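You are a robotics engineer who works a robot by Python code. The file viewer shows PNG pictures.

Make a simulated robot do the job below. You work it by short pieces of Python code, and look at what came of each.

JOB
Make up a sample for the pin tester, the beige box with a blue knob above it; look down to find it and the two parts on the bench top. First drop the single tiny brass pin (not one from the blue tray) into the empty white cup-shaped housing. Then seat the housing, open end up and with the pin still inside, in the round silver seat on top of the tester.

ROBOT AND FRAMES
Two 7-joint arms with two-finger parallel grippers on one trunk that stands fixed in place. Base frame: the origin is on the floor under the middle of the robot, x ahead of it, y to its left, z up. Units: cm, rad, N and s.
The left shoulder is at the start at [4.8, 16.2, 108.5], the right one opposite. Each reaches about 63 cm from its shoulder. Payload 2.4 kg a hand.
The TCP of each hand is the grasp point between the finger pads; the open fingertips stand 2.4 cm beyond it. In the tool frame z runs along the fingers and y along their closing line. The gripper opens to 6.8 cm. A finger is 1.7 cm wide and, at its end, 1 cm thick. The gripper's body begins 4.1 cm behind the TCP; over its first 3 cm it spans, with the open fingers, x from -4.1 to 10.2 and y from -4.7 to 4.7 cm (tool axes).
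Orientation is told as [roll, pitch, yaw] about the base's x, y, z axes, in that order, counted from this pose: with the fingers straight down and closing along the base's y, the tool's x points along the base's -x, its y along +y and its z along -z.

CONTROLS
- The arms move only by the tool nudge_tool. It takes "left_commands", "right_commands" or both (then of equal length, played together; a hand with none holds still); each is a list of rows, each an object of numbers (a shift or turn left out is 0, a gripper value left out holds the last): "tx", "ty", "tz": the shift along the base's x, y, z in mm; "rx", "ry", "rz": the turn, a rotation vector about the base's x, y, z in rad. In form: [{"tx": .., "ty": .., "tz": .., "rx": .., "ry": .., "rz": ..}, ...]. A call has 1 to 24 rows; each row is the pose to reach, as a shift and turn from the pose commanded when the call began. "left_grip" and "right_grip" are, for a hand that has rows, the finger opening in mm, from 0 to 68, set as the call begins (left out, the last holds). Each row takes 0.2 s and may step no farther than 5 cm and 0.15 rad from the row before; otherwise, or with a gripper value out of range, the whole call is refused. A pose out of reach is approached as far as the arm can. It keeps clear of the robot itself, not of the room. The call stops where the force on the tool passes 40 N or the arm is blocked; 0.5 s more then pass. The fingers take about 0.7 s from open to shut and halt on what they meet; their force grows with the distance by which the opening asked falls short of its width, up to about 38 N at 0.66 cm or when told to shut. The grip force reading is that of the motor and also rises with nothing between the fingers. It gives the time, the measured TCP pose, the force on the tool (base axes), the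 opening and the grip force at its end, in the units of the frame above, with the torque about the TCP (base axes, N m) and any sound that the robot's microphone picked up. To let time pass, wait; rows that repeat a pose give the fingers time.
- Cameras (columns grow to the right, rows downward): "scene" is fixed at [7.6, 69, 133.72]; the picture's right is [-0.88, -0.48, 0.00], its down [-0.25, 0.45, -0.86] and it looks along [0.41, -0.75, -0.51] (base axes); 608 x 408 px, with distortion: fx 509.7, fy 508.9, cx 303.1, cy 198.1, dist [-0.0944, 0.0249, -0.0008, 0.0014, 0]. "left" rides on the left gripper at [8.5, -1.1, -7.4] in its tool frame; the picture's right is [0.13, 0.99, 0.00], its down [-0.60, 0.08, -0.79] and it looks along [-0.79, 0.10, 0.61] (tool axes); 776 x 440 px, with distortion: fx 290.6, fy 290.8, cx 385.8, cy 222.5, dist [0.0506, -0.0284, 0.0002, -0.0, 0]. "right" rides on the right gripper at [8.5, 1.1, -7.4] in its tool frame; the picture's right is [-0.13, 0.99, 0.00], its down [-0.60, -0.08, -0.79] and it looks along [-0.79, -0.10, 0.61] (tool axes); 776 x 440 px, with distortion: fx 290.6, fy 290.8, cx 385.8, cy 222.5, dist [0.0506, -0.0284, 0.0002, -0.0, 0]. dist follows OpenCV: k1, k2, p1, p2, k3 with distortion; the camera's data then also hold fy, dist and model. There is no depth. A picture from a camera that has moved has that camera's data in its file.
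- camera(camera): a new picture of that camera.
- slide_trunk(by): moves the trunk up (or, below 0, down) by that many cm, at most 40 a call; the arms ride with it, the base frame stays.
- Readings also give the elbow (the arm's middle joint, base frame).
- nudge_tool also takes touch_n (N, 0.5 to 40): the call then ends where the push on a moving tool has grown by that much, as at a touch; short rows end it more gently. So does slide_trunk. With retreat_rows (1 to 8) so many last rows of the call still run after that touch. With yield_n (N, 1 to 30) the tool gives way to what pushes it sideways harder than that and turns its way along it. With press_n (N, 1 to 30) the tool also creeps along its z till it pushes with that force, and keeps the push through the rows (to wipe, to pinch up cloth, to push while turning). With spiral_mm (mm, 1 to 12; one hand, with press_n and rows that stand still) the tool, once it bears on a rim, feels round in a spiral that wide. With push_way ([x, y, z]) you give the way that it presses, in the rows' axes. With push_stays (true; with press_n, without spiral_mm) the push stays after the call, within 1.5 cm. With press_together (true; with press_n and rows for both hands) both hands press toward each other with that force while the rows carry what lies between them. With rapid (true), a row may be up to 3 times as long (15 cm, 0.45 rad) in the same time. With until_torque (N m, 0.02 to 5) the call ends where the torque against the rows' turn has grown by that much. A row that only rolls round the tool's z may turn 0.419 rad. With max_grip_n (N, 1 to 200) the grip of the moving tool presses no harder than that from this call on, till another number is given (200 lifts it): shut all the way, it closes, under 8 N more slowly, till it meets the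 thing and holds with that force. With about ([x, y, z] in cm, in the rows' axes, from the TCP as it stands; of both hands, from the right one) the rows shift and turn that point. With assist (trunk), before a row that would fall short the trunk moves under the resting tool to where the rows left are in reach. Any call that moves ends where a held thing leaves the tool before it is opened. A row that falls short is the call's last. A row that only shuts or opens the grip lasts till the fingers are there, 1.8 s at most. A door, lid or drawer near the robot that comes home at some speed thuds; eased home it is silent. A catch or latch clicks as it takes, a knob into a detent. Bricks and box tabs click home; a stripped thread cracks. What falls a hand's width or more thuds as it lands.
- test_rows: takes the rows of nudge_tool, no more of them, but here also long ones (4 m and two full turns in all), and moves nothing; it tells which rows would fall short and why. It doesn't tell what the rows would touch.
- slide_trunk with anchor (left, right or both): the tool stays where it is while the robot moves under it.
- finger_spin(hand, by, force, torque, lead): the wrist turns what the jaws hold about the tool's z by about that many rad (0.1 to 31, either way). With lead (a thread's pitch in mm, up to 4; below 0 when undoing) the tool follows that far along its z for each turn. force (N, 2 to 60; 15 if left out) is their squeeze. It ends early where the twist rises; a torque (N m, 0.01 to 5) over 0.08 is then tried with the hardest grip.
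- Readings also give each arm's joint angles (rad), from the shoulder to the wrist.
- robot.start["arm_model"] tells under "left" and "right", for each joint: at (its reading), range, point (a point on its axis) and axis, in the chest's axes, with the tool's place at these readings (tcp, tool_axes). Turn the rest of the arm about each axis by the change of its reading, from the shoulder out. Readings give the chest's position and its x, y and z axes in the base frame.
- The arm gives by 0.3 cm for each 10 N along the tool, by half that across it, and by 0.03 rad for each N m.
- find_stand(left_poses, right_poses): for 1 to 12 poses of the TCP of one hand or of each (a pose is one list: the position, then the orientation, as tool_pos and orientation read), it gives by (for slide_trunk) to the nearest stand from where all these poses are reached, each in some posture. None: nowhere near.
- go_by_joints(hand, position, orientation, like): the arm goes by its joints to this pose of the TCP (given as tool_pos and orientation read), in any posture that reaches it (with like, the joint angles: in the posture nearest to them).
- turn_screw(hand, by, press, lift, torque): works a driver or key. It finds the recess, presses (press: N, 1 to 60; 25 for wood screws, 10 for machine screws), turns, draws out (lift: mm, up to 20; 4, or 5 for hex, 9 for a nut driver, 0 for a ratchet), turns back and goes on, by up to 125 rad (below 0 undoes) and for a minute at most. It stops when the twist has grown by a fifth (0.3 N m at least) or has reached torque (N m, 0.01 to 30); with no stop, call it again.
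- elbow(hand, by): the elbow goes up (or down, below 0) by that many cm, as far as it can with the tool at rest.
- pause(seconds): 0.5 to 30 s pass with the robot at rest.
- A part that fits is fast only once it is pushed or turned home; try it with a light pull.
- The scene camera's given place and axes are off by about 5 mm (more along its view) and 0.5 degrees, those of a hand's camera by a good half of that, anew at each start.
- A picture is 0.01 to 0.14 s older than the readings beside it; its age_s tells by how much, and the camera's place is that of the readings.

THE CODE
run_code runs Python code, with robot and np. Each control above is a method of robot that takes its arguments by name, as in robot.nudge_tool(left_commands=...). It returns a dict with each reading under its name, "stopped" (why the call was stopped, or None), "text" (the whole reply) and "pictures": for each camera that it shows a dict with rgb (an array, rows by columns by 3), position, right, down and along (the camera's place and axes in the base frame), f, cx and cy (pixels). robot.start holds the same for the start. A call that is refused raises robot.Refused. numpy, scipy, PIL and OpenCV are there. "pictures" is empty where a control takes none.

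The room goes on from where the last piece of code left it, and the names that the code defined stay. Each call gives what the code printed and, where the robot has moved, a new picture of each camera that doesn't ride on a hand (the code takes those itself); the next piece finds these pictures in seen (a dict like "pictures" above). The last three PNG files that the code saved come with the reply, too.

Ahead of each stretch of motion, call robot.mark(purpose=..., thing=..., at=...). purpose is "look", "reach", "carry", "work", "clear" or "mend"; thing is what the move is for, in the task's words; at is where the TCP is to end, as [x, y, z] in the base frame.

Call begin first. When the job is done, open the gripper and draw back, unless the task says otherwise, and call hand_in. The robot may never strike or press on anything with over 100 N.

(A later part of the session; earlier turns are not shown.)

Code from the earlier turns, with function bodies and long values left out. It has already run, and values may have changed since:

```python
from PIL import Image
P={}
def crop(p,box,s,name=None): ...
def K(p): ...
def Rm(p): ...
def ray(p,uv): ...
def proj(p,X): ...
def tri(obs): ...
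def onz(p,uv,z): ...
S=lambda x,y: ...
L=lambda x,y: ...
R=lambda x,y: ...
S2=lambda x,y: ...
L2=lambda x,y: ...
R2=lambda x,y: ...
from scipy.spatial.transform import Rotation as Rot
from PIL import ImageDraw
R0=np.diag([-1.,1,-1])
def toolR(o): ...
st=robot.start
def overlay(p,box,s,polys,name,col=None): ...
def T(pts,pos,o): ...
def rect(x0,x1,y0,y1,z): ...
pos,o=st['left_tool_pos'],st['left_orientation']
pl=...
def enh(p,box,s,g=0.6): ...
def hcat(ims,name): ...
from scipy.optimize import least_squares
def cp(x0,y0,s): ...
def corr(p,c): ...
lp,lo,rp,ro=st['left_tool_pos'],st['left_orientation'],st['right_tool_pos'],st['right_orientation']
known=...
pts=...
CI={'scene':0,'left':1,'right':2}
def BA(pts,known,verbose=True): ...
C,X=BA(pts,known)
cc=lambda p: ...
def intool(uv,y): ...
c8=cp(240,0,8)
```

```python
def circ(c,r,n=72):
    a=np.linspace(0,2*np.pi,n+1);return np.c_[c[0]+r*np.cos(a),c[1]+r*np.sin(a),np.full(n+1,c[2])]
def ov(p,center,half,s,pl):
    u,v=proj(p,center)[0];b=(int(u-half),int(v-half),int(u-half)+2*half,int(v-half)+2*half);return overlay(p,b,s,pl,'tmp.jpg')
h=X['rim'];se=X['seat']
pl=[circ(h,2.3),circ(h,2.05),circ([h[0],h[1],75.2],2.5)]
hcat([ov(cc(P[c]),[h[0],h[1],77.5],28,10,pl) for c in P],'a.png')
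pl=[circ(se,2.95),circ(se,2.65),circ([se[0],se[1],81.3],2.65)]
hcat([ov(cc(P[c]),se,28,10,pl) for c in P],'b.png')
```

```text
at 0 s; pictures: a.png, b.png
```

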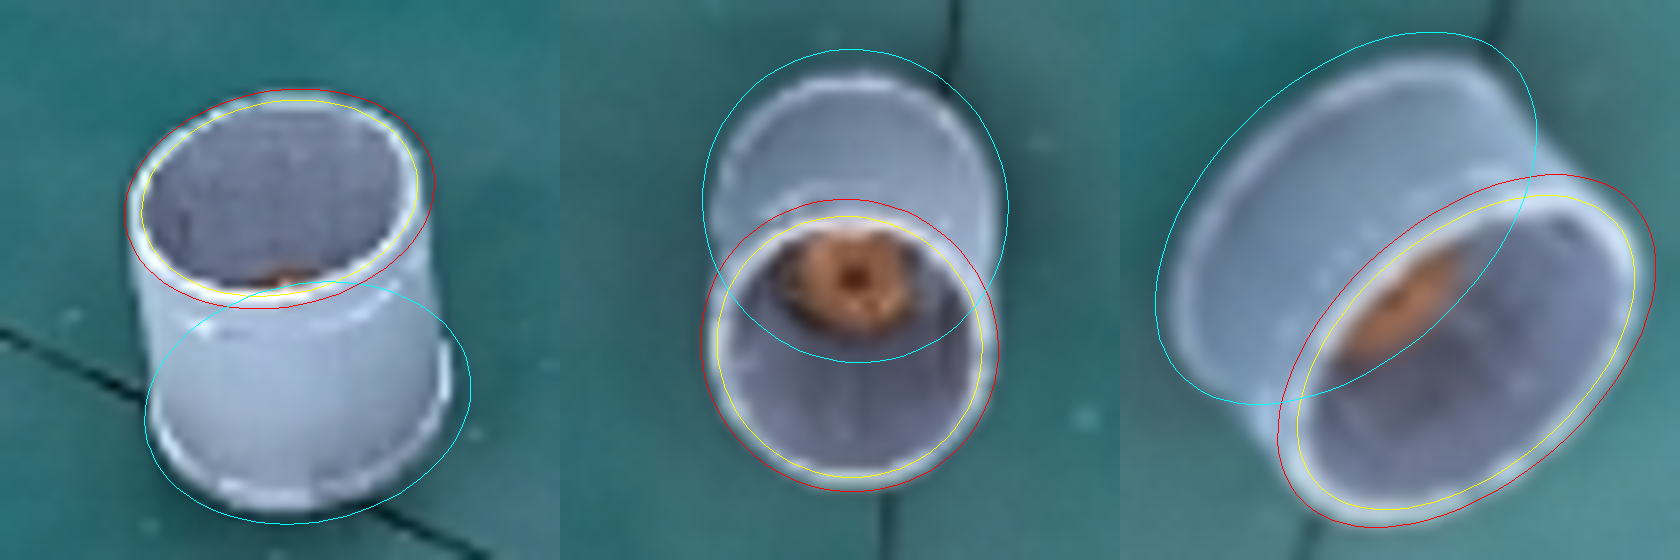

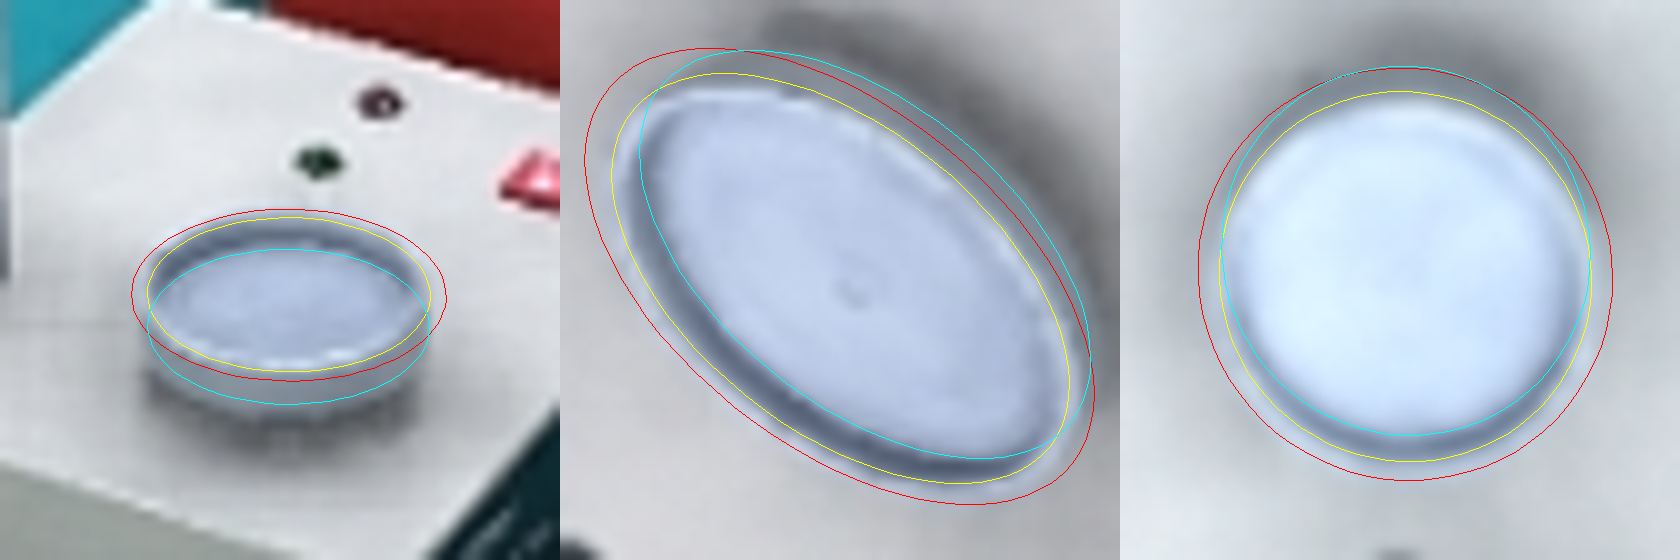

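```python
def rows_from(path,base_pos,base_R=None):
    out=[]
    for p,Rw in path:
        d=(np.array(p)-base_pos)*10; r=dict(tx=float(d[0]),ty=float(d[1]),tz=float(d[2]))
        if Rw is not None:
            v=(Rw*base_R.inv()).as_rotvec(); r.update(rx=float(v[0]),ry=float(v[1]),rz=float(v[2]))
        out.append(r)
    return out
E=lambda o:Rot.from_euler('xyz',o)
cur=np.array(lp);curR=E(lo)
I=E([0,0,0]);TP=E([0,-np.radians(50),0])
path=[([45.4,15.86,83],I),([45.4,15.86,77.6],I),([45.4,15.86,85],I),([46.4,27.5,85],I),([46.4,27.5,80.8],I),([46.4,27.5,86],I),([42,27.5,85],TP),([45.5,27.5,79.2],TP),([45,20,86.5],TP),([44.4,-1.5,86.5],TP),([44.4,-1.5,85.3],TP),([38,-1.5,89],TP)]
r=robot.test_rows(left_commands=rows_from(path,cur,curR));print(r['text'])
print(robot.find_stand(left_poses=[list(p)+list(Rw.as_euler('xyz')) for p,Rw in path])['text'])
```

```text
left hand would fall short: row 1, 2, 3, 4, 5, 6, 8, 10, 11, 12 (row 1: joint 1, 2 at its end (1 is at the shoulder); short by 5.4 cm and 0.0 rad; another posture of the arm reaches the last pose; with assist the robot looks for a place from which the rows are in reach)
by: -10.0
at 0 s; pictures: scene
```

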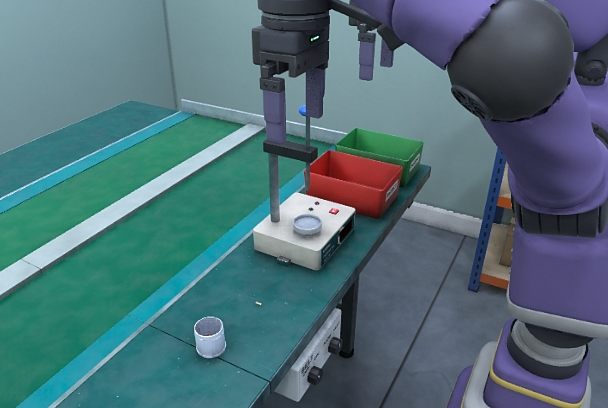

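```python
AM=st['arm_model']
def fk(q,side='left',chest=None,full=False):
    m=AM[side];cpn,cax=chest if chest is not None else (np.array(st['chest position']),np.array(st['chest axes']))
    Rr=np.eye(3);t=np.zeros(3);J=[];A=[]
    for i in range(7):
        a=np.array(m['axis'][i]);a=a/np.linalg.norm(a);p=np.array(m['point'][i])
        J.append(Rr@p+t);A.append(Rr@a)
        Ri=Rot.from_rotvec(a*(q[i]-m['at'][i])).as_matrix()
        t=Rr@(p-Ri@p)+t;Rr=Rr@Ri
    pos=cpn+cax.T@(Rr@np.array(m['tcp'])+t);Rt=cax.T@Rr@np.array(m['tool_axes']).T
    if full:return pos,Rt,np.array(J)@cax+cpn
    return pos,Rt
q0=np.array(st['left_joint angles']);print(fk(q0,full=True))
rng=np.array(AM['left']['range'])
def ik(p,Rw,q,chest=None,side='left',wq=.02,margin=.05):
    Rt=Rw.as_matrix()@R0
    def f(x):
        a,b=fk(x,side,chest);return np.r_[a-p,Rot.from_matrix(b@Rt.T).as_rotvec()*20,wq*(x-q)]
    s=least_squares(f,np.clip(q,rng[:,0]+margin+1e-3,rng[:,1]-margin-1e-3),bounds=(rng[:,0]+margin,rng[:,1]-margin));return s.x,np.linalg.norm(s.fun[:6])
rs=np.random.RandomState(0)
for dz in (0,-10,-20):
  ch=(np.array(st['chest position'])+[0,0,dz],np.array(st['chest axes']))
  print('dz',dz)
  for p,Rw in [path[1],path[4],path[7],path[10]]:
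    q,e=ik(np.array(p),Rw,q0,ch);print(' near',p,q.round(2),round(e,2),fk(q,'left',ch,True)[2][3].round(0))
    q,e=ik(np.array(p),Rw,np.array([1,.6,0,1,0,0,0.]),ch);print('   alt',q.round(2),round(e,2),fk(q,'left',ch,True)[2][3].round(0))
```

```text
(array([ 30.99076698,  26.93531804, 116.67444283]), array([[-9.99982986e-01,  2.27341327e-04,  3.48247195e-03],
       [ 2.56844441e-04,  1.00000217e+00,  1.91270051e-03],
       [-3.48144252e-03,  1.88126416e-03, -9.99985372e-01]]), array([[  4.902523  ,  10.159416  , 108.524998  ],
       [  4.89500338,  16.269436  , 108.52573199],
       [  6.00475788,  21.43327813, 113.38331794],
       [ 10.92654897,  32.42034105, 125.31307962],
       [ 17.46362771,  31.98528306, 129.03363209],
       [ 30.93532157,  26.90175335, 133.27844992],
       [ 30.96107493,  26.9096147 , 127.77648168]]))
dz 0
 near [45.4, 15.86, 77.6] [-1.1   2.52  0.56  1.64  1.86 -0.62  0.75] 7.84 [ 25.  29. 113.]
   alt [ 0.88  0.09 -0.19  0.99  0.19 -1.74  0.11] 0.0 [23. 18. 93.]
 near [46.4, 27.5, 80.8] [-1.1   2.52  0.4   1.3   2.27 -0.72  0.21] 4.1 [ 24.  29. 113.]
   alt [ 1.03  0.31 -0.09  0.8   0.27 -1.72 -0.15] 0.0 [25. 23. 97.]
 near [45.5, 27.5, 79.2] [-1.1   2.52  0.1   1.72 -0.36 -0.57  2.84] 2.29 [ 24.  30. 113.]
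   alt [ 0.28  0.62 -0.17  1.63  0.46 -0.83  0.23] 0.0 [11. 30. 89.]
 near [44.4, -1.5, 85.3] [-1.1   2.52  0.85  2.13  0.52 -0.82  1.96] 11.45 [ 25.  29. 114.]
   alt [ 0.38 -0.33 -0.44  1.69 -0.53 -1.26  0.39] 0.0 [13.  7. 88.]
dz -10
 near [45.4, 15.86, 77.6] [-1.1   2.52  0.85  1.49  1.92 -1.02  0.68] 3.19 [ 25.  29. 104.]
   alt [ 1.1   0.34 -0.59  1.22  0.73 -1.96  0.42] 0.0 [25. 23. 88.]
 near [46.4, 27.5, 80.8] [-1.1   2.52  0.71  1.03  2.18 -1.21  0.17] 0.32 [ 25.  29. 104.]
   alt [ 1.22  0.51 -0.45  0.99  0.68 -1.96  0.05] 0.0 [25. 27. 91.]
 near [45.5, 27.5, 79.2] [-1.1   1.98  0.75  1.89  0.5  -0.58  1.45] 0.0 [ 16.  37. 101.]
   alt [ 0.41  0.76 -0.13  1.89  0.58 -1.16  0.34] 0.0 [12. 33. 82.]
 near [44.4, -1.5, 85.3] [-1.1   2.52  1.14  2.13  0.76 -1.03  1.75] 7.77 [ 25.  28. 105.]
   alt [ 0.64 -0.35 -0.48  1.83 -0.46 -1.65  0.34] 0.0 [18.  7. 81.]
dz -20
 near [45.4, 15.86, 77.6] [-1.1   2.52  1.22  1.34  1.88 -1.46  0.65] 1.45 [25. 28. 95.]
   alt [ 1.54  0.5  -1.03  1.2   1.26 -1.96  0.61] 0.0 [27. 26. 87.]
 near [46.4, 27.5, 80.8] [-1.02  2.52  1.01  0.87  2.02 -1.58  0.15] 0.0 [24. 28. 96.]
   alt [ 1.69  0.64 -1.06  0.87  1.23 -1.96  0.17] 0.0 [26. 29. 90.]
 near [45.5, 27.5, 79.2] [-0.69  1.94  0.7   1.96  1.02 -0.73  1.02] 0.0 [14. 38. 94.]
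   alt [ 0.72  0.86 -0.16  1.96  0.75 -1.45  0.39] 0.0 [16. 34. 77.]
 near [44.4, -1.5, 85.3] [-1.1   2.52  1.47  2.07  0.98 -1.24  1.51] 6.47 [25. 28. 96.]
   alt [ 1.36  0.06 -0.89  1.78  0.35 -1.96  0.98] 0.0 [28. 16. 82.]
at 0 s; pictures: none, as the robot has not moved
```

```python
tgt=np.array([44.5,16.2,86.])
for j3 in (0.4,0.1,-.2,-.5,-.8,-1.1):
    g=np.array([.9,.3,j3,1.1,-j3,-1.8,0.2])
    def f(x):
        a,b=fk(x);return np.r_[a-tgt,Rot.from_matrix(b@R0.T).as_rotvec()*20,10*(x[2]-j3)]
    s=least_squares(f,g,bounds=(rng[:,0]+.02,rng[:,1]-.02));q=s.x
    print(j3,q.round(2),round(np.linalg.norm(s.fun),2),'elbow',fk(q,full=True)[2][3].round(0))
    for t in (.2,.4,.6,.8,.9):
        a,b,J=fk(q0+(q-q0)*t,full=True);print('    ',a.round(0),b[:,2].round(2),'el',J[3].round(0))
```

```text
0.4 [ 0.98 -0.28  0.42  1.27 -0.56 -1.99 -0.33] 0.4 elbow [24. 11. 95.]
     [ 30.  42. 112.] [ 0.27  0.03 -0.96] el [  7.  39. 116.]
     [ 30.  49. 100.] [ 0.32  0.03 -0.95] el [  8.  40. 104.]
     [34. 45. 88.] [ 0.23 -0.04 -0.97] el [14. 34. 95.]
     [40. 33. 82.] [ 0.09 -0.09 -0.99] el [21. 23. 92.]
     [43. 24. 83.] [ 0.03 -0.06 -1.  ] el [23. 17. 93.]
0.1 [ 0.96 -0.1   0.14  1.18 -0.2  -1.99 -0.11] 1.73 elbow [24. 14. 95.]
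     [ 30.  41. 112.] [ 0.22 -0.   -0.98] el [  7.  39. 116.]
     [ 29.  48. 100.] [ 0.24 -0.04 -0.97] el [  8.  40. 105.]
     [33. 44. 87.] [ 0.14 -0.11 -0.98] el [13. 35. 96.]
     [40. 32. 82.] [ 0.03 -0.12 -0.99] el [20. 26. 92.]
     [43. 24. 82.] [ 0.   -0.07 -1.  ] el [23. 20. 93.]
-0.2 [ 0.96  0.18 -0.26  1.22  0.35 -1.99  0.2 ] 1.42 elbow [24. 20. 95.]
     [ 29.  40. 111.] [ 0.14 -0.05 -0.99] el [  7.  38. 117.]
     [ 29.  45. 100.] [ 0.13 -0.13 -0.98] el [  8.  40. 107.]
     [33. 42. 89.] [ 0.04 -0.2  -0.98] el [12. 37. 99.]
     [39. 31. 83.] [-0.04 -0.17 -0.98] el [19. 30. 94.]
     [43. 24. 83.] [-0.04 -0.11 -0.99] el [22. 25. 94.]
-0.5 [ 1.01  0.32 -0.5   1.28  0.64 -1.98  0.38] 0.0 elbow [24. 23. 96.]
     [ 29.  39. 111.] [ 0.1  -0.07 -0.99] el [  7.  38. 118.]
     [ 29.  44. 100.] [ 0.07 -0.16 -0.98] el [  8.  40. 109.]
     [32. 40. 90.] [-0.02 -0.23 -0.97] el [ 12.  38. 100.]
     [38. 30. 84.] [-0.09 -0.18 -0.98] el [18. 32. 96.]
     [42. 23. 84.] [-0.07 -0.1  -0.99] el [22. 27. 95.]
-0.8 [ 1.12  0.47 -0.8   1.28  0.93 -1.84  0.53] 0.0 elbow [25. 25. 98.]
     [ 29.  39. 111.] [ 0.1  -0.09 -0.99] el [  7.  38. 119.]
     [ 29.  43. 100.] [ 0.07 -0.21 -0.97] el [  7.  40. 110.]
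     [32. 39. 90.] [-0.03 -0.28 -0.96] el [ 12.  38. 102.]
     [39. 29. 85.] [-0.1  -0.21 -0.97] el [18. 33. 98.]
     [42. 23. 85.] [-0.08 -0.12 -0.99] el [22. 30. 97.]
-1.1 [ 1.27  0.56 -1.1   1.28  1.17 -1.69  0.61] 0.0 elbow [ 25.  27. 101.]
     [ 29.  39. 111.] [ 0.1  -0.12 -0.99] el [  7.  38. 119.]
     [ 29.  42. 100.] [ 0.08 -0.26 -0.96] el [  7.  40. 110.]
     [33. 38. 90.] [-0.01 -0.33 -0.94] el [ 11.  39. 103.]
     [39. 28. 85.] [-0.1  -0.25 -0.96] el [ 18.  34. 100.]
     [42. 22. 85.] [-0.08 -0.14 -0.99] el [ 22.  31. 100.]
at 0 s; pictures: none, as the robot has not moved
```

```python
tgt=np.array([44.3,16.0,89.5]);j3=-1.0
def f(x):
    a,b=fk(x);return np.r_[a-tgt,Rot.from_matrix(b@R0.T).as_rotvec()*20,10*(x[2]-j3)]
q=least_squares(f,np.array([1.2,.5,j3,1.3,1.1,-1.8,.6]),bounds=(rng[:,0]+.02,rng[:,1]-.02)).x
print(q.round(2),[fk(q0+(q-q0)*t)[0].round(0).tolist() for t in (.5,.6,.7,.8,.9)])
robot.mark(purpose='reach',thing='brass pin',at=[45.4,15.9,77.7])
r=robot.go_by_joints(hand='left',position=tgt.tolist(),orientation=[0,0,0],like=q.tolist());print(r['text'])
def shot(c):
    r=robot.camera(camera=c);p=r['pictures'][c];p['cam']=c;p['r']={k:v for k,v in r.items() if k not in('pictures','text')};return p
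L1=shot('left');crop(L1,(0,0,776,440),2,'a.png')
```

```text
[ 1.3   0.55 -1.    1.33  1.15 -1.82  0.63] [[30.0, 40.0, 96.0], [33.0, 37.0, 92.0], [36.0, 33.0, 89.0], [39.0, 27.0, 88.0], [42.0, 22.0, 88.0]]
t: 4.4
left_tool_pos: [44.35, 15.97, 89.56]
left_orientation: [0.0, -0.001, -0.001]
left_contact_force: [-0.1, 0.0, -1.1]
left_ft_torque: [-0.03, -0.01, 0.0]
left_grip_width: 6.79
left_grasp_force: 0.0
left_joint angles: [1.288, 0.562, -0.991, 1.372, 1.154, -1.829, 0.654]
left_elbow: [25.1, 26.94, 101.74]
right_tool_pos: [32.83, 1.48, 115.63]
right_orientation: [-0.001, 0.002, -0.003]
right_contact_force: [0.3, 0.6, 0.1]
right_ft_torque: [0.01, -0.01, 0.0]
right_grip_width: 6.82
right_grasp_force: 0.2
right_joint angles: [2.246, 0.133, -1.321, 1.265, -1.093, 2.007, -1.831]
right_elbow: [24.99, -16.86, 122.08]
trunk travel left (down, up): [-30.0, 55.0]
chest position: [3.41, 0.14, 108.79]
chest axes: [[0.9929, -0.0001, -0.119], [0.0, 1.0, -0.0011], [0.119, 0.0011, 0.9929]]
at 4 s; pictures: scene, a.png
```

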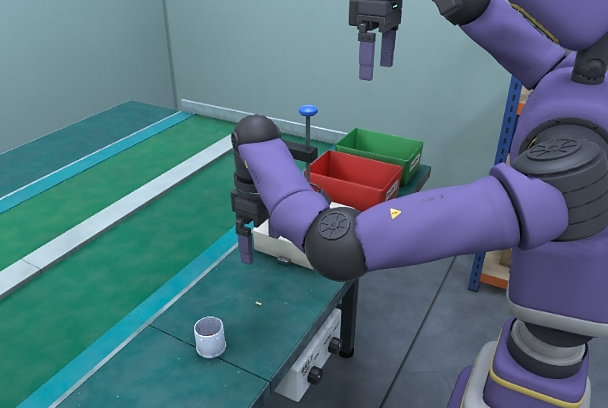

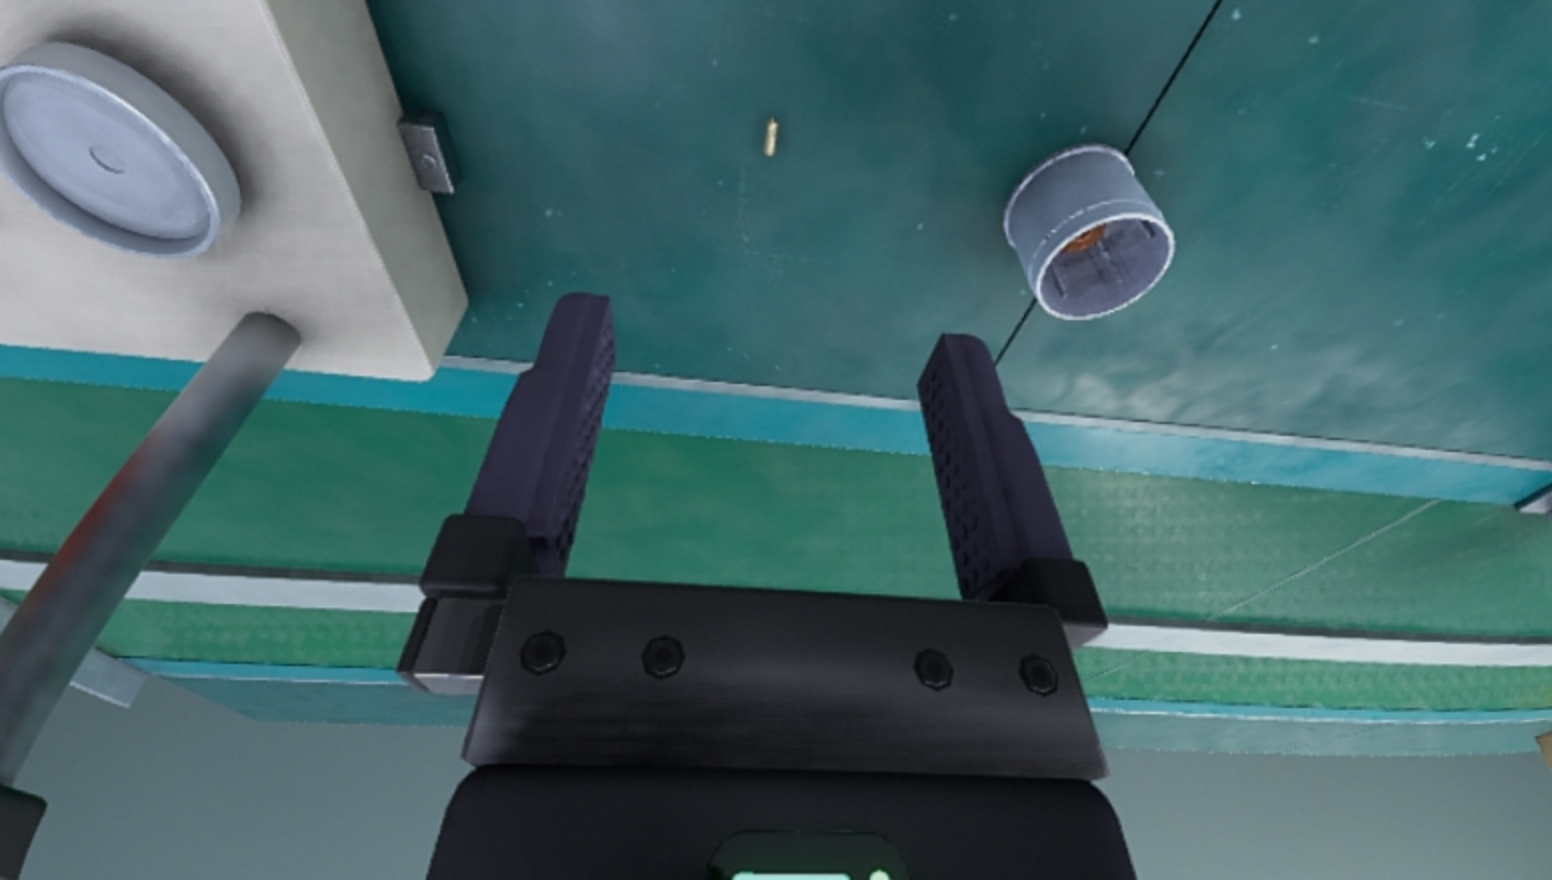

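```python
pin=X['pin']
pl=[[pin],circ(h,2.17),circ(h,1.92),circ([h[0],h[1],75.2],2.25),circ(se,2.75),circ(se,2.48),circ([se[0],se[1],81.35],2.48)]
overlay(cc(L1),(490,60,600,170),9,pl,'a.png')
overlay(cc(L1),(0,10,130,140),8,pl,'b.png')
overlay(cc(L1),(340,10,420,90),10,[[pin],[X['speck']]],'c.png')
```

```text
at 4 s; pictures: a.png, b.png, c.png
```

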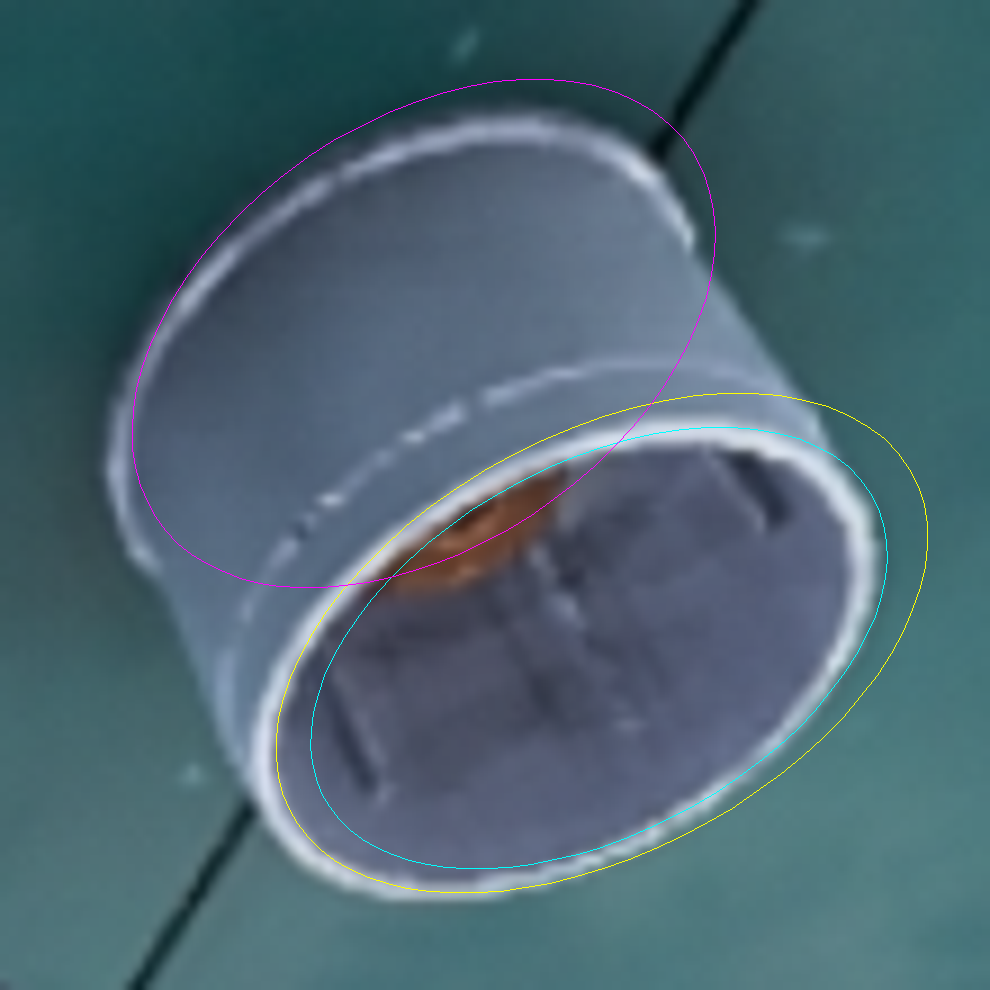

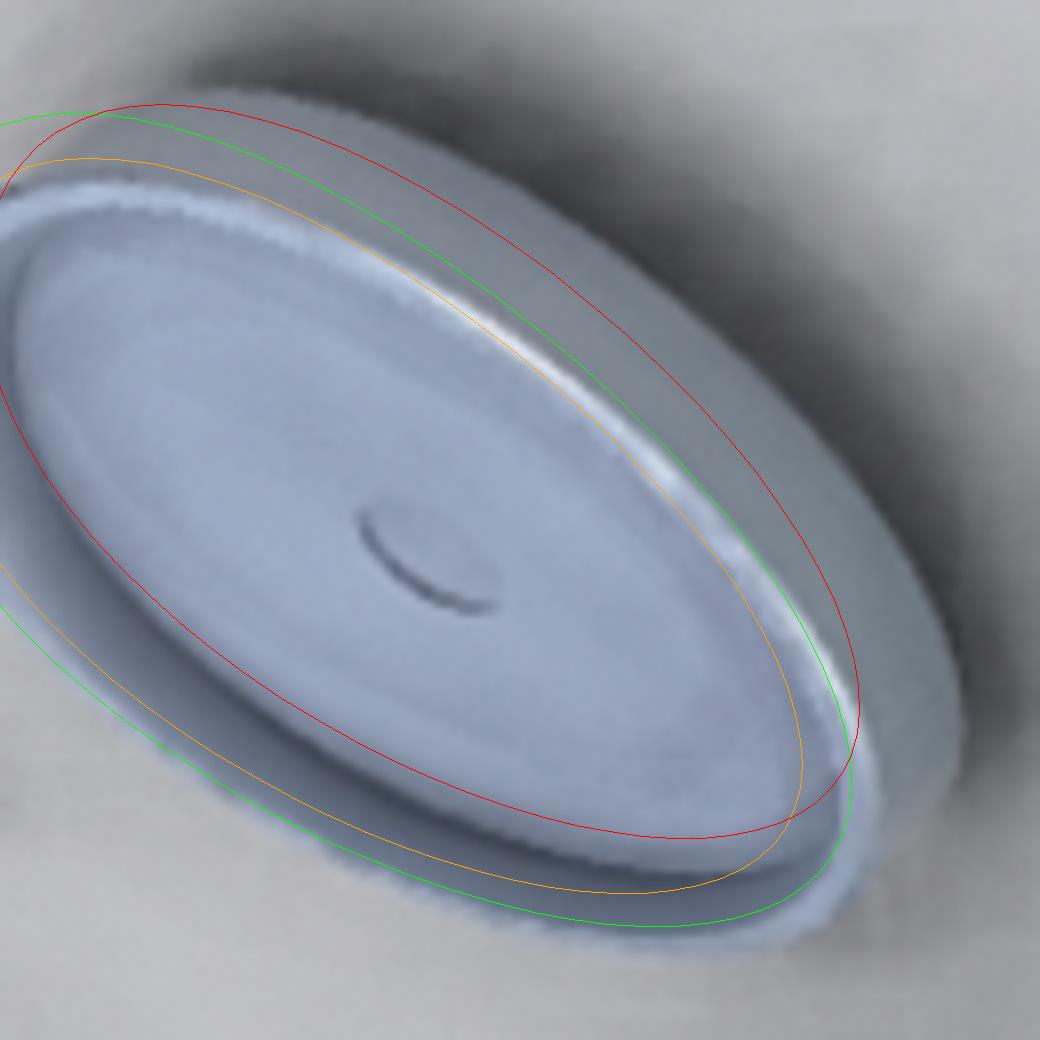

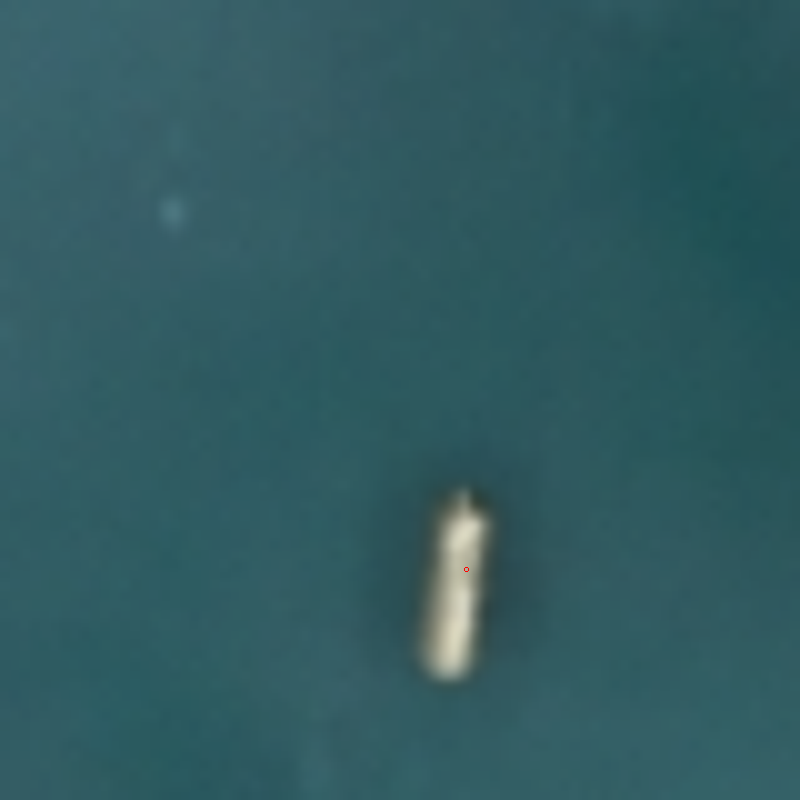

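```python
from scipy.ndimage import map_coordinates
def ridge(p,c,r,search=2.5,n=40,arc=None,sign=1):
    g=p['rgb'].astype(float).mean(2);Q=circ(c,r,n)[:-1];uv=proj(cc(p),Q);out=[]
    for i in range(n):
        t=uv[(i+1)%n]-uv[i-1];nn=np.array([t[1],-t[0]])/np.linalg.norm(t);s=np.arange(-search,search+.01,.1)
        xy=uv[i]+s[:,None]*nn
        if xy.min()<1: continue
        v=sign*map_coordinates(g,[xy[:,1],xy[:,0]],order=3);k=v.argmax()
        if 2<k<len(s)-3: out.append(xy[k])
    return np.array(out)
c9=cp(490,60,9);cb=cp(0,10,8)
circs={'hrim':dict(init=[*h,2.05],obs=[(P[c],ridge(P[c],h,2.05,2)) for c in P]+[(L1,ridge(L1,h+[.1,-.2,0],2.0,4))]),
 'srim':dict(init=[*se,2.6],obs=[(L1,np.array([cb(*q) for q in [(10,218),(110,193),(220,207),(330,250),(440,305),(540,370),(660,465),(738,550),(800,628),(845,715),(862,800),(845,880),(790,928),(690,944),(560,930),(420,885),(280,820),(150,738),(50,650)]]))])}
# seat rim mid-line in the first three pictures, from the earlier 10x crops
def cse(c):
    u,v=proj(cc(P[c]),se)[0];return cp(int(u-28),int(v-28),10)
circs['srim']['obs']+= [(P['left'],np.array([cse('left')(x-560,y) for x,y in [(660,103),(730,92),(800,103),(900,152),(980,230),(1045,330),(1058,400),(1035,455),(960,484),(880,472),(780,424),(690,340),(628,235),(622,160)]])),
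 (P['right'],np.array([cse('right')(x-1120,y) for x,y in [(1405,105),(1300,135),(1235,210),(1222,290),(1255,385),(1330,447),(1410,463),(1500,435),(1570,365),(1588,280),(1560,185),(1490,122)]])),
 (P['scene'],np.array([cse('scene')(x,y) for x,y in [(290,217),(200,235),(150,292),(195,345),(290,362),(380,347),(428,296),(385,238)]]))]
pts['pin'].append((L1,cp(340,10,10)(457,588)))
pts['speck'].append((L1,cp(340,10,10)(173,212)))
pts['corner2'].append((L1,(430/2-.25,379/2-.25)))
pts['cbase']=[L(579,468),(L1,(467/2-.25,303/2-.25))]
pts['dimple']=[L(229,262),(L1,cb(432,562))]
pts.pop('rim');pts.pop('seat')
def cdist(p,c4,uv):
    q=proj(p,circ(c4[:3],c4[3],120));a=q[:-1];b=q[1:];d=uv[:,None]-a[None];e=(b-a)[None]
    t=np.clip((d*e).sum(2)/(e*e).sum(2),0,1);D=np.linalg.norm(d-t[...,None]*e,axis=2);k=D.argmin(1);i=np.arange(len(uv))
    return (d[i,k,0]*e[0,k,1]-d[i,k,1]*e[0,k,0])/np.linalg.norm(e[0,k],axis=1)
def BA2(pts,circs,known,C0,verbose=True):
    names=list(pts);cn=list(circs);X0=np.array([tri([(cc(p),uv) for p,uv in pts[n]])[0] for n in names])
    pics=[]
    for o in list(pts.values())+[c['obs'] for c in circs.values()]:
        for p,_ in o:
            if p['cam']!='scene' and not any(p is x for x in pics):pics.append(p)
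    sig=np.array([[.5,.5,.8,.009,.009,.009],[.25,.25,.35,.005,.005,.005],[.25,.25,.35,.005,.005,.005]]).ravel();ps=np.array([.04]*3+[.0015]*3)
    n1=20+X0.size;n2=n1+4*len(cn)
    def f(v,det=False):
        Cc=v[:18].reshape(3,6);w=v[18];tz=v[19];Xx=v[20:n1].reshape(-1,3);Q=v[n1:n2].reshape(-1,4);dp=v[n2:].reshape(-1,6)
        r=[v[:18]/sig,[(w-.8)/.05,(tz-2.35)/.05],(dp/ps).ravel()];D={}
        cm={id(p):corr(p,Cc[CI[p['cam']]]+dp[i]) for i,p in enumerate(pics)}
        g=lambda p:cm[id(p)] if id(p) in cm else corr(p,Cc[0])
        for i,(p,uv,sx,y,pp,o) in enumerate(known):
            e=proj(corr(p,Cc[CI[p['cam']]]),T([[sx*w,y,tz]],pp,o))[0]-uv;r.append(e)
        for n,x in zip(names,Xx):
            D[n]=[x.round(2)]
            for p,uv in pts[n]:
                e=proj(g(p),x)[0]-uv;r.append(e/.6);D[n].append(e.round(1).tolist())
        for n,x in zip(cn,Q):
            D[n]=[x.round(2)]
            for p,uv in circs[n]['obs']:
                e=cdist(g(p),x,uv);r.append(e/.8*min(1,np.sqrt(12/len(e))));D[n].append((len(e),round(float(np.sqrt((e**2).mean())),2)))
        return (D,cm) if det else np.concatenate(r)
    v0=np.r_[C0.ravel(),.8,2.35,X0.ravel(),np.array([circs[n]['init'] for n in cn]).ravel(),np.zeros(6*len(pics))]
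    s=least_squares(f,v0,loss='soft_l1',x_scale=np.r_[sig,.05,.05,np.ones(n2-20)*.3,np.tile(ps,len(pics))],max_nfev=30)
    Cn=s.x[:18].reshape(3,6);D,cm=f(s.x,True)
    if verbose:
        print(np.array2string(Cn,precision=4,suppress_small=True),s.x[18:20])
        for k in D:print(k,D[k])
    Xn=dict(zip(names,s.x[20:n1].reshape(-1,3)));Xn.update(zip(cn,s.x[n1:n2].reshape(-1,4)))
    return Cn,Xn,cm
C,X,cm=BA2(pts,circs,known,C)
print([onz(cc(L1),cp(340,10,10)(*q),X['pin'][2]).round(2) for q in [(467,500),(447,675),(432,595),(481,595)]])
```

```text
[[ 0.2242 -0.2286 -1.0064 -0.0043  0.0038 -0.0009]
 [-0.2256 -0.3638  0.0652  0.0017 -0.0035  0.0027]
 [-0.2137 -0.1381  0.0879  0.0036 -0.0002 -0.0045]] [0.78146101 2.34054927]
pin [array([45.71, 15.9 , 75.04]), [0.1, 0.0], [-0.2, -0.4], [-0.4, -0.4], [0.2, 0.4]]
corner [array([40.92,  3.23, 79.85]), [0.0, 0.1], [-0.1, 0.4], [-0.0, -0.3]]
corner2 [array([54.93,  3.15, 79.78]), [0.2, -0.8], [-0.1, -0.3], [-0.9, -0.2], [0.6, 0.1]]
speck [array([41.97, 13.61, 74.98]), [1.4, 1.8], [1.6, 1.5], [-1.8, 0.1], [-0.9, -31.9]]
ledg [array([48.67, -8.51, 79.96]), [-0.0, 0.1], [-0.1, 0.1], [0.0, -0.1]]
ledr [array([ 48.68, -11.21,  79.99]), [0.2, -0.0], [0.1, -0.0], [-0.0, 0.1]]
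btn [array([ 44.24, -10.03,  80.09]), [-0.2, 0.1], [-0.1, -0.0], [0.1, -0.0]]
knob [array([ 45.61,  -1.51, 104.06]), [0.1, 0.4], [-0.1, -0.1], [0.8, 0.2]]
probe [array([45.72, -1.57, 88.69]), [0.0, -0.1], [0.0, 0.1]]
cbase [array([54.72,  3.23, 75.22]), [-0.6, -0.0], [0.2, 0.0]]
dimple [array([45.76, -1.67, 81.2 ]), [-0.0, -0.3], [0.0, 0.1]]
hrim [array([46.78, 27.68, 79.16,  2.08]), (40, 0.17), (40, 0.19), (39, 0.2), (40, 0.12)]
srim [array([45.65, -1.53, 81.83,  2.61]), (19, 0.43), (14, 0.45), (12, 0.25), (8, 0.25)]
[array([45.12, 15.87, 75.04]), array([46.33, 15.89, 75.04]), array([45.79, 15.71, 75.04]), array([45.74, 16.06, 75.04])]
at 4 s; pictures: none, as the robot has not moved
```

```python
pts['speck']=pts['speck'][:3]
C,X,cm=BA2(pts,circs,known,C,False);print({k:v.round(2).tolist() for k,v in X.items()})
cmd=dict(p=tgt.copy(),R=E([0,0,0]))
def line(p1,R1=None,n=None,ease=True):
    p0,Ra=cmd['p'],cmd['R'];R1=Ra if R1 is None else R1;p1=np.array(p1,float);dv=(R1*Ra.inv()).as_rotvec()
    n=n or max(2,int(np.ceil(max(np.linalg.norm(p1-p0)/2.2,np.linalg.norm(dv)/.09))))
    out=[]
    for i in range(1,n+1):
        t=i/n;t=(1-np.cos(np.pi*t))/2 if ease else t
        out.append((p0+(p1-p0)*t,Rot.from_rotvec(dv*t)*Ra))
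    return out
def go(path,test=False,**kw):
    rows=rows_from(path,cmd['p'],cmd['R'])
    if test: print(robot.test_rows(left_commands=rows)['text']);return
    r=robot.nudge_tool(left_commands=rows,**kw)
    if r['stopped']: cmd['p']=np.array(r['left_tool_pos']);cmd['R']=path[-1][1]
    else: cmd['p']=np.array(path[-1][0],float);cmd['R']=path[-1][1]
    print('\n'.join(l for l in r['text'].split('\n') if not l.startswith(('right','chest','trunk'))),'| stopped:',r['stopped']);return r
pth=line([X['pin'][0],X['pin'][1],78.8],n=6)
go(pth,test=True)
```

```text
{'pin': [45.69, 15.88, 75.1], 'corner': [40.91, 3.2, 79.87], 'corner2': [54.9, 3.14, 79.83], 'speck': [41.77, 13.35, 74.93], 'ledg': [48.66, -8.55, 79.98], 'ledr': [48.66, -11.25, 80.01], 'btn': [44.23, -10.07, 80.1], 'knob': [45.61, -1.53, 104.07], 'probe': [45.71, -1.6, 88.7], 'cbase': [54.63, 3.27, 75.34], 'dimple': [45.83, -1.79, 81.09], 'hrim': [46.77, 27.63, 79.2, 2.07], 'srim': [45.67, -1.57, 81.8, 2.62]}
every row is in reach
at 4 s; pictures: scene
```

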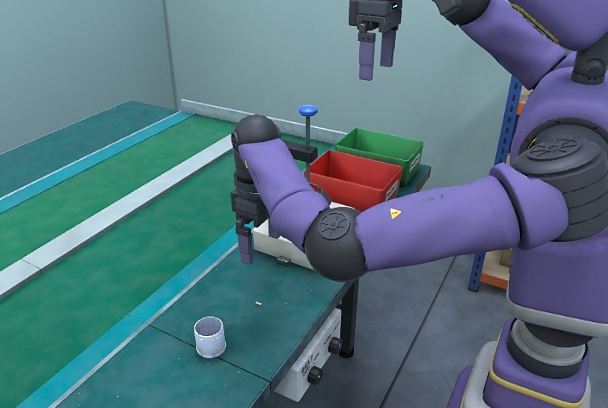

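```python
robot.mark(purpose='reach',thing='brass pin',at=[45.7,15.9,77.4])
r=go(pth,left_grip=18)
L2p=shot('left')
pos=r['left_tool_pos'];o=r['left_orientation'];w=r['left_grip_width']/2
pl=[[X['pin']],T(rect(-.8,.8,w,w+1,2.35),pos,o),T(rect(-.8,.8,-w,-w-1,2.35),pos,o),circ(X['hrim'],X['hrim'][3]),circ(X['srim'],X['srim'][3])]
overlay(cc(L2p),(0,0,776,440),2,pl,'a.png');overlay(cc(L2p),(330,100,450,220),8,pl,'b.png')
```

```text
t: 6.0
left_tool_pos: [45.87, 15.93, 78.61]
left_orientation: [-0.004, 0.002, 0.0]
left_contact_force: [-0.1, 0.2, 0.2]
left_ft_torque: [0.01, -0.01, -0.02]
left_grip_width: 1.78
left_grasp_force: 0.1
left_joint angles: [1.134, 0.436, -1.058, 1.049, 1.019, -1.525, 0.494]
left_elbow: [24.67, 24.3, 97.92]
left joints allow a turn about the tool's z of: [3.491, -3.316] | stopped: None
at 6 s; pictures: scene, a.png, b.png
```

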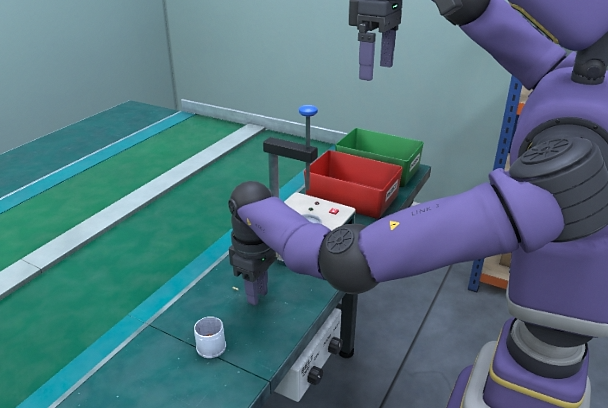

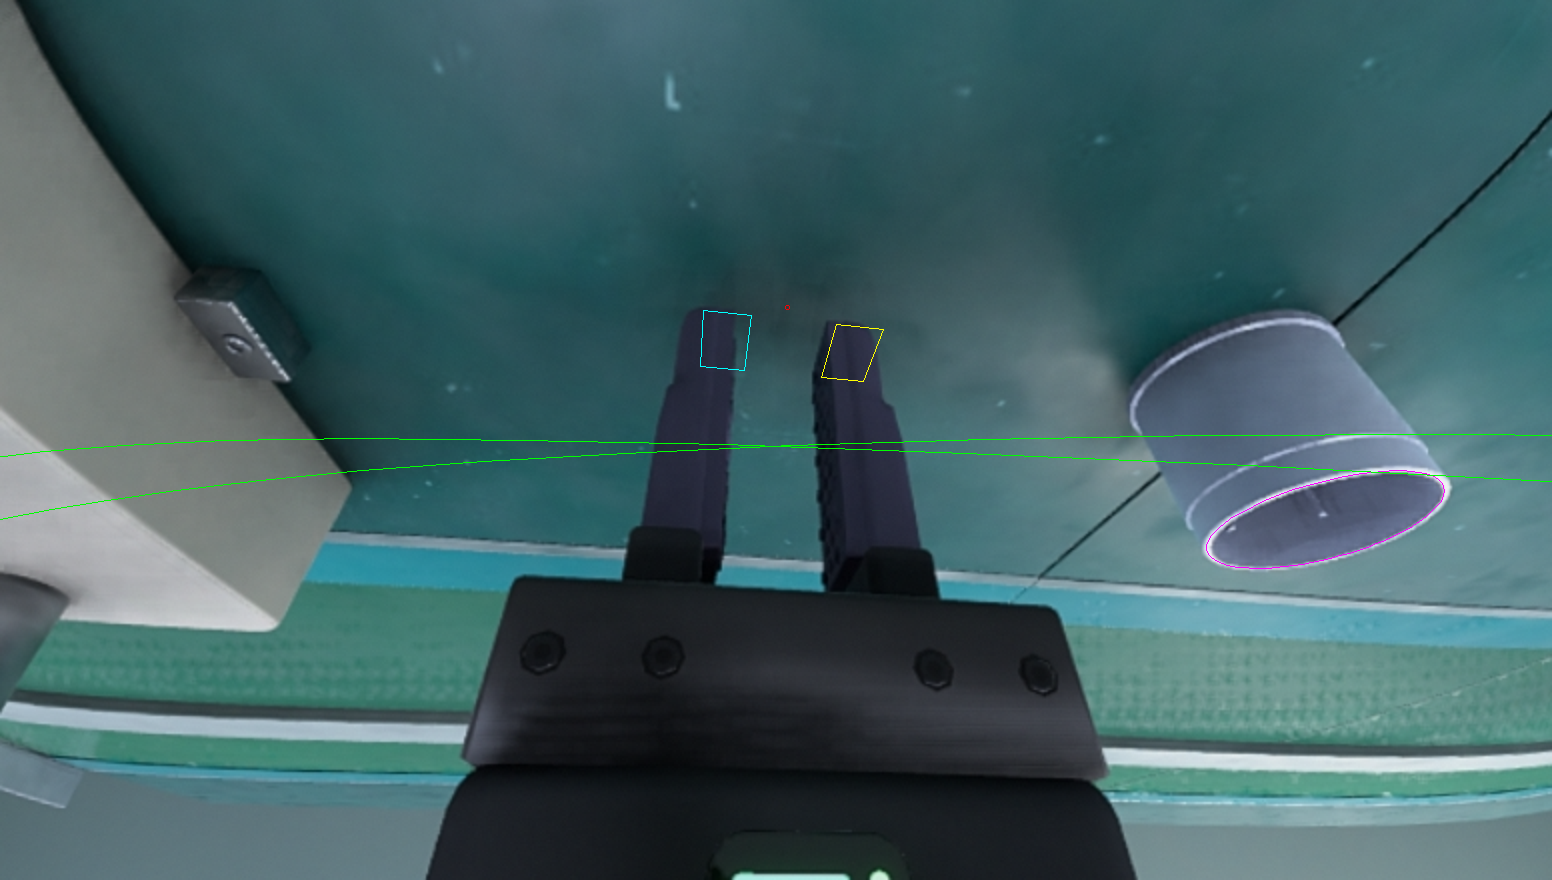

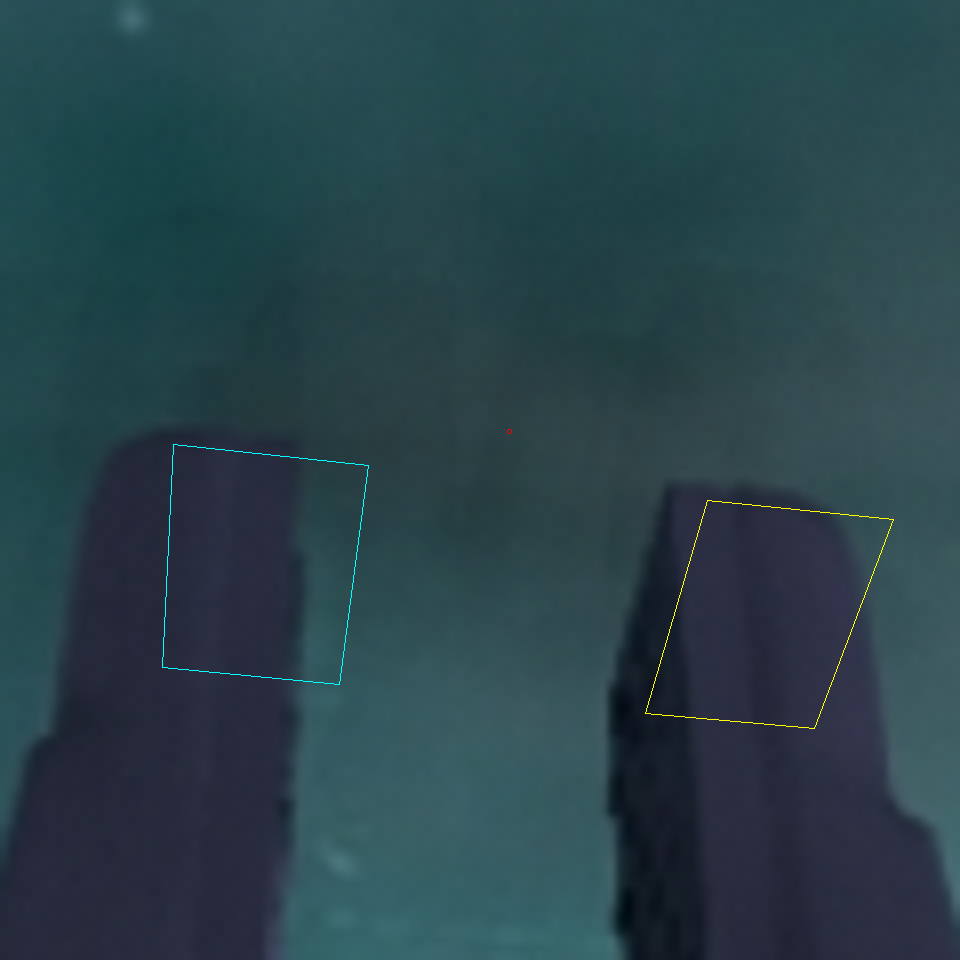

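```python
print(L2p['r'],L2p['age_s'])
S3=shot('scene');L3=shot('left');R3=shot('right');print(L3['r']['left_tool_pos'],L3['r']['left_orientation'],L3['r']['t'])
crop(S3,(190,240,310,360),8,'a.png');crop(L3,(0,0,776,440),2,'b.png');crop(R3,(380,0,660,160),5,'c.png')
```

```text
{'stopped': None, 'taken': ''} 0.027
Traceback (most recent call last):
  File "code16", line 3, in <module>
    S3=shot('scene');L3=shot('left');R3=shot('right');print(L3['r']['left_tool_pos'],L3['r']['left_orientation'],L3['r']['t'])
                                                            ~~~~~~~^^^^^^^^^^^^^^^^^
KeyError: 'left_tool_pos'
at 6 s; pictures: none, as the robot has not moved
```

```python
for p in (L2p,L3): print(p['position'],p['along'])
print(r['left_tool_pos'])
crop(S3,(190,240,310,360),8,'a.png');crop(L3,(0,0,776,440),2,'b.png');crop(R3,(380,0,660,160),5,'c.png')
```

```text
[37.33 14.64 86.03] [ 0.785   0.1022 -0.611 ]
[37.33 14.64 86.03] [ 0.785   0.1022 -0.611 ]
[45.87, 15.93, 78.61]
at 6 s; pictures: a.png, b.png, c.png
```

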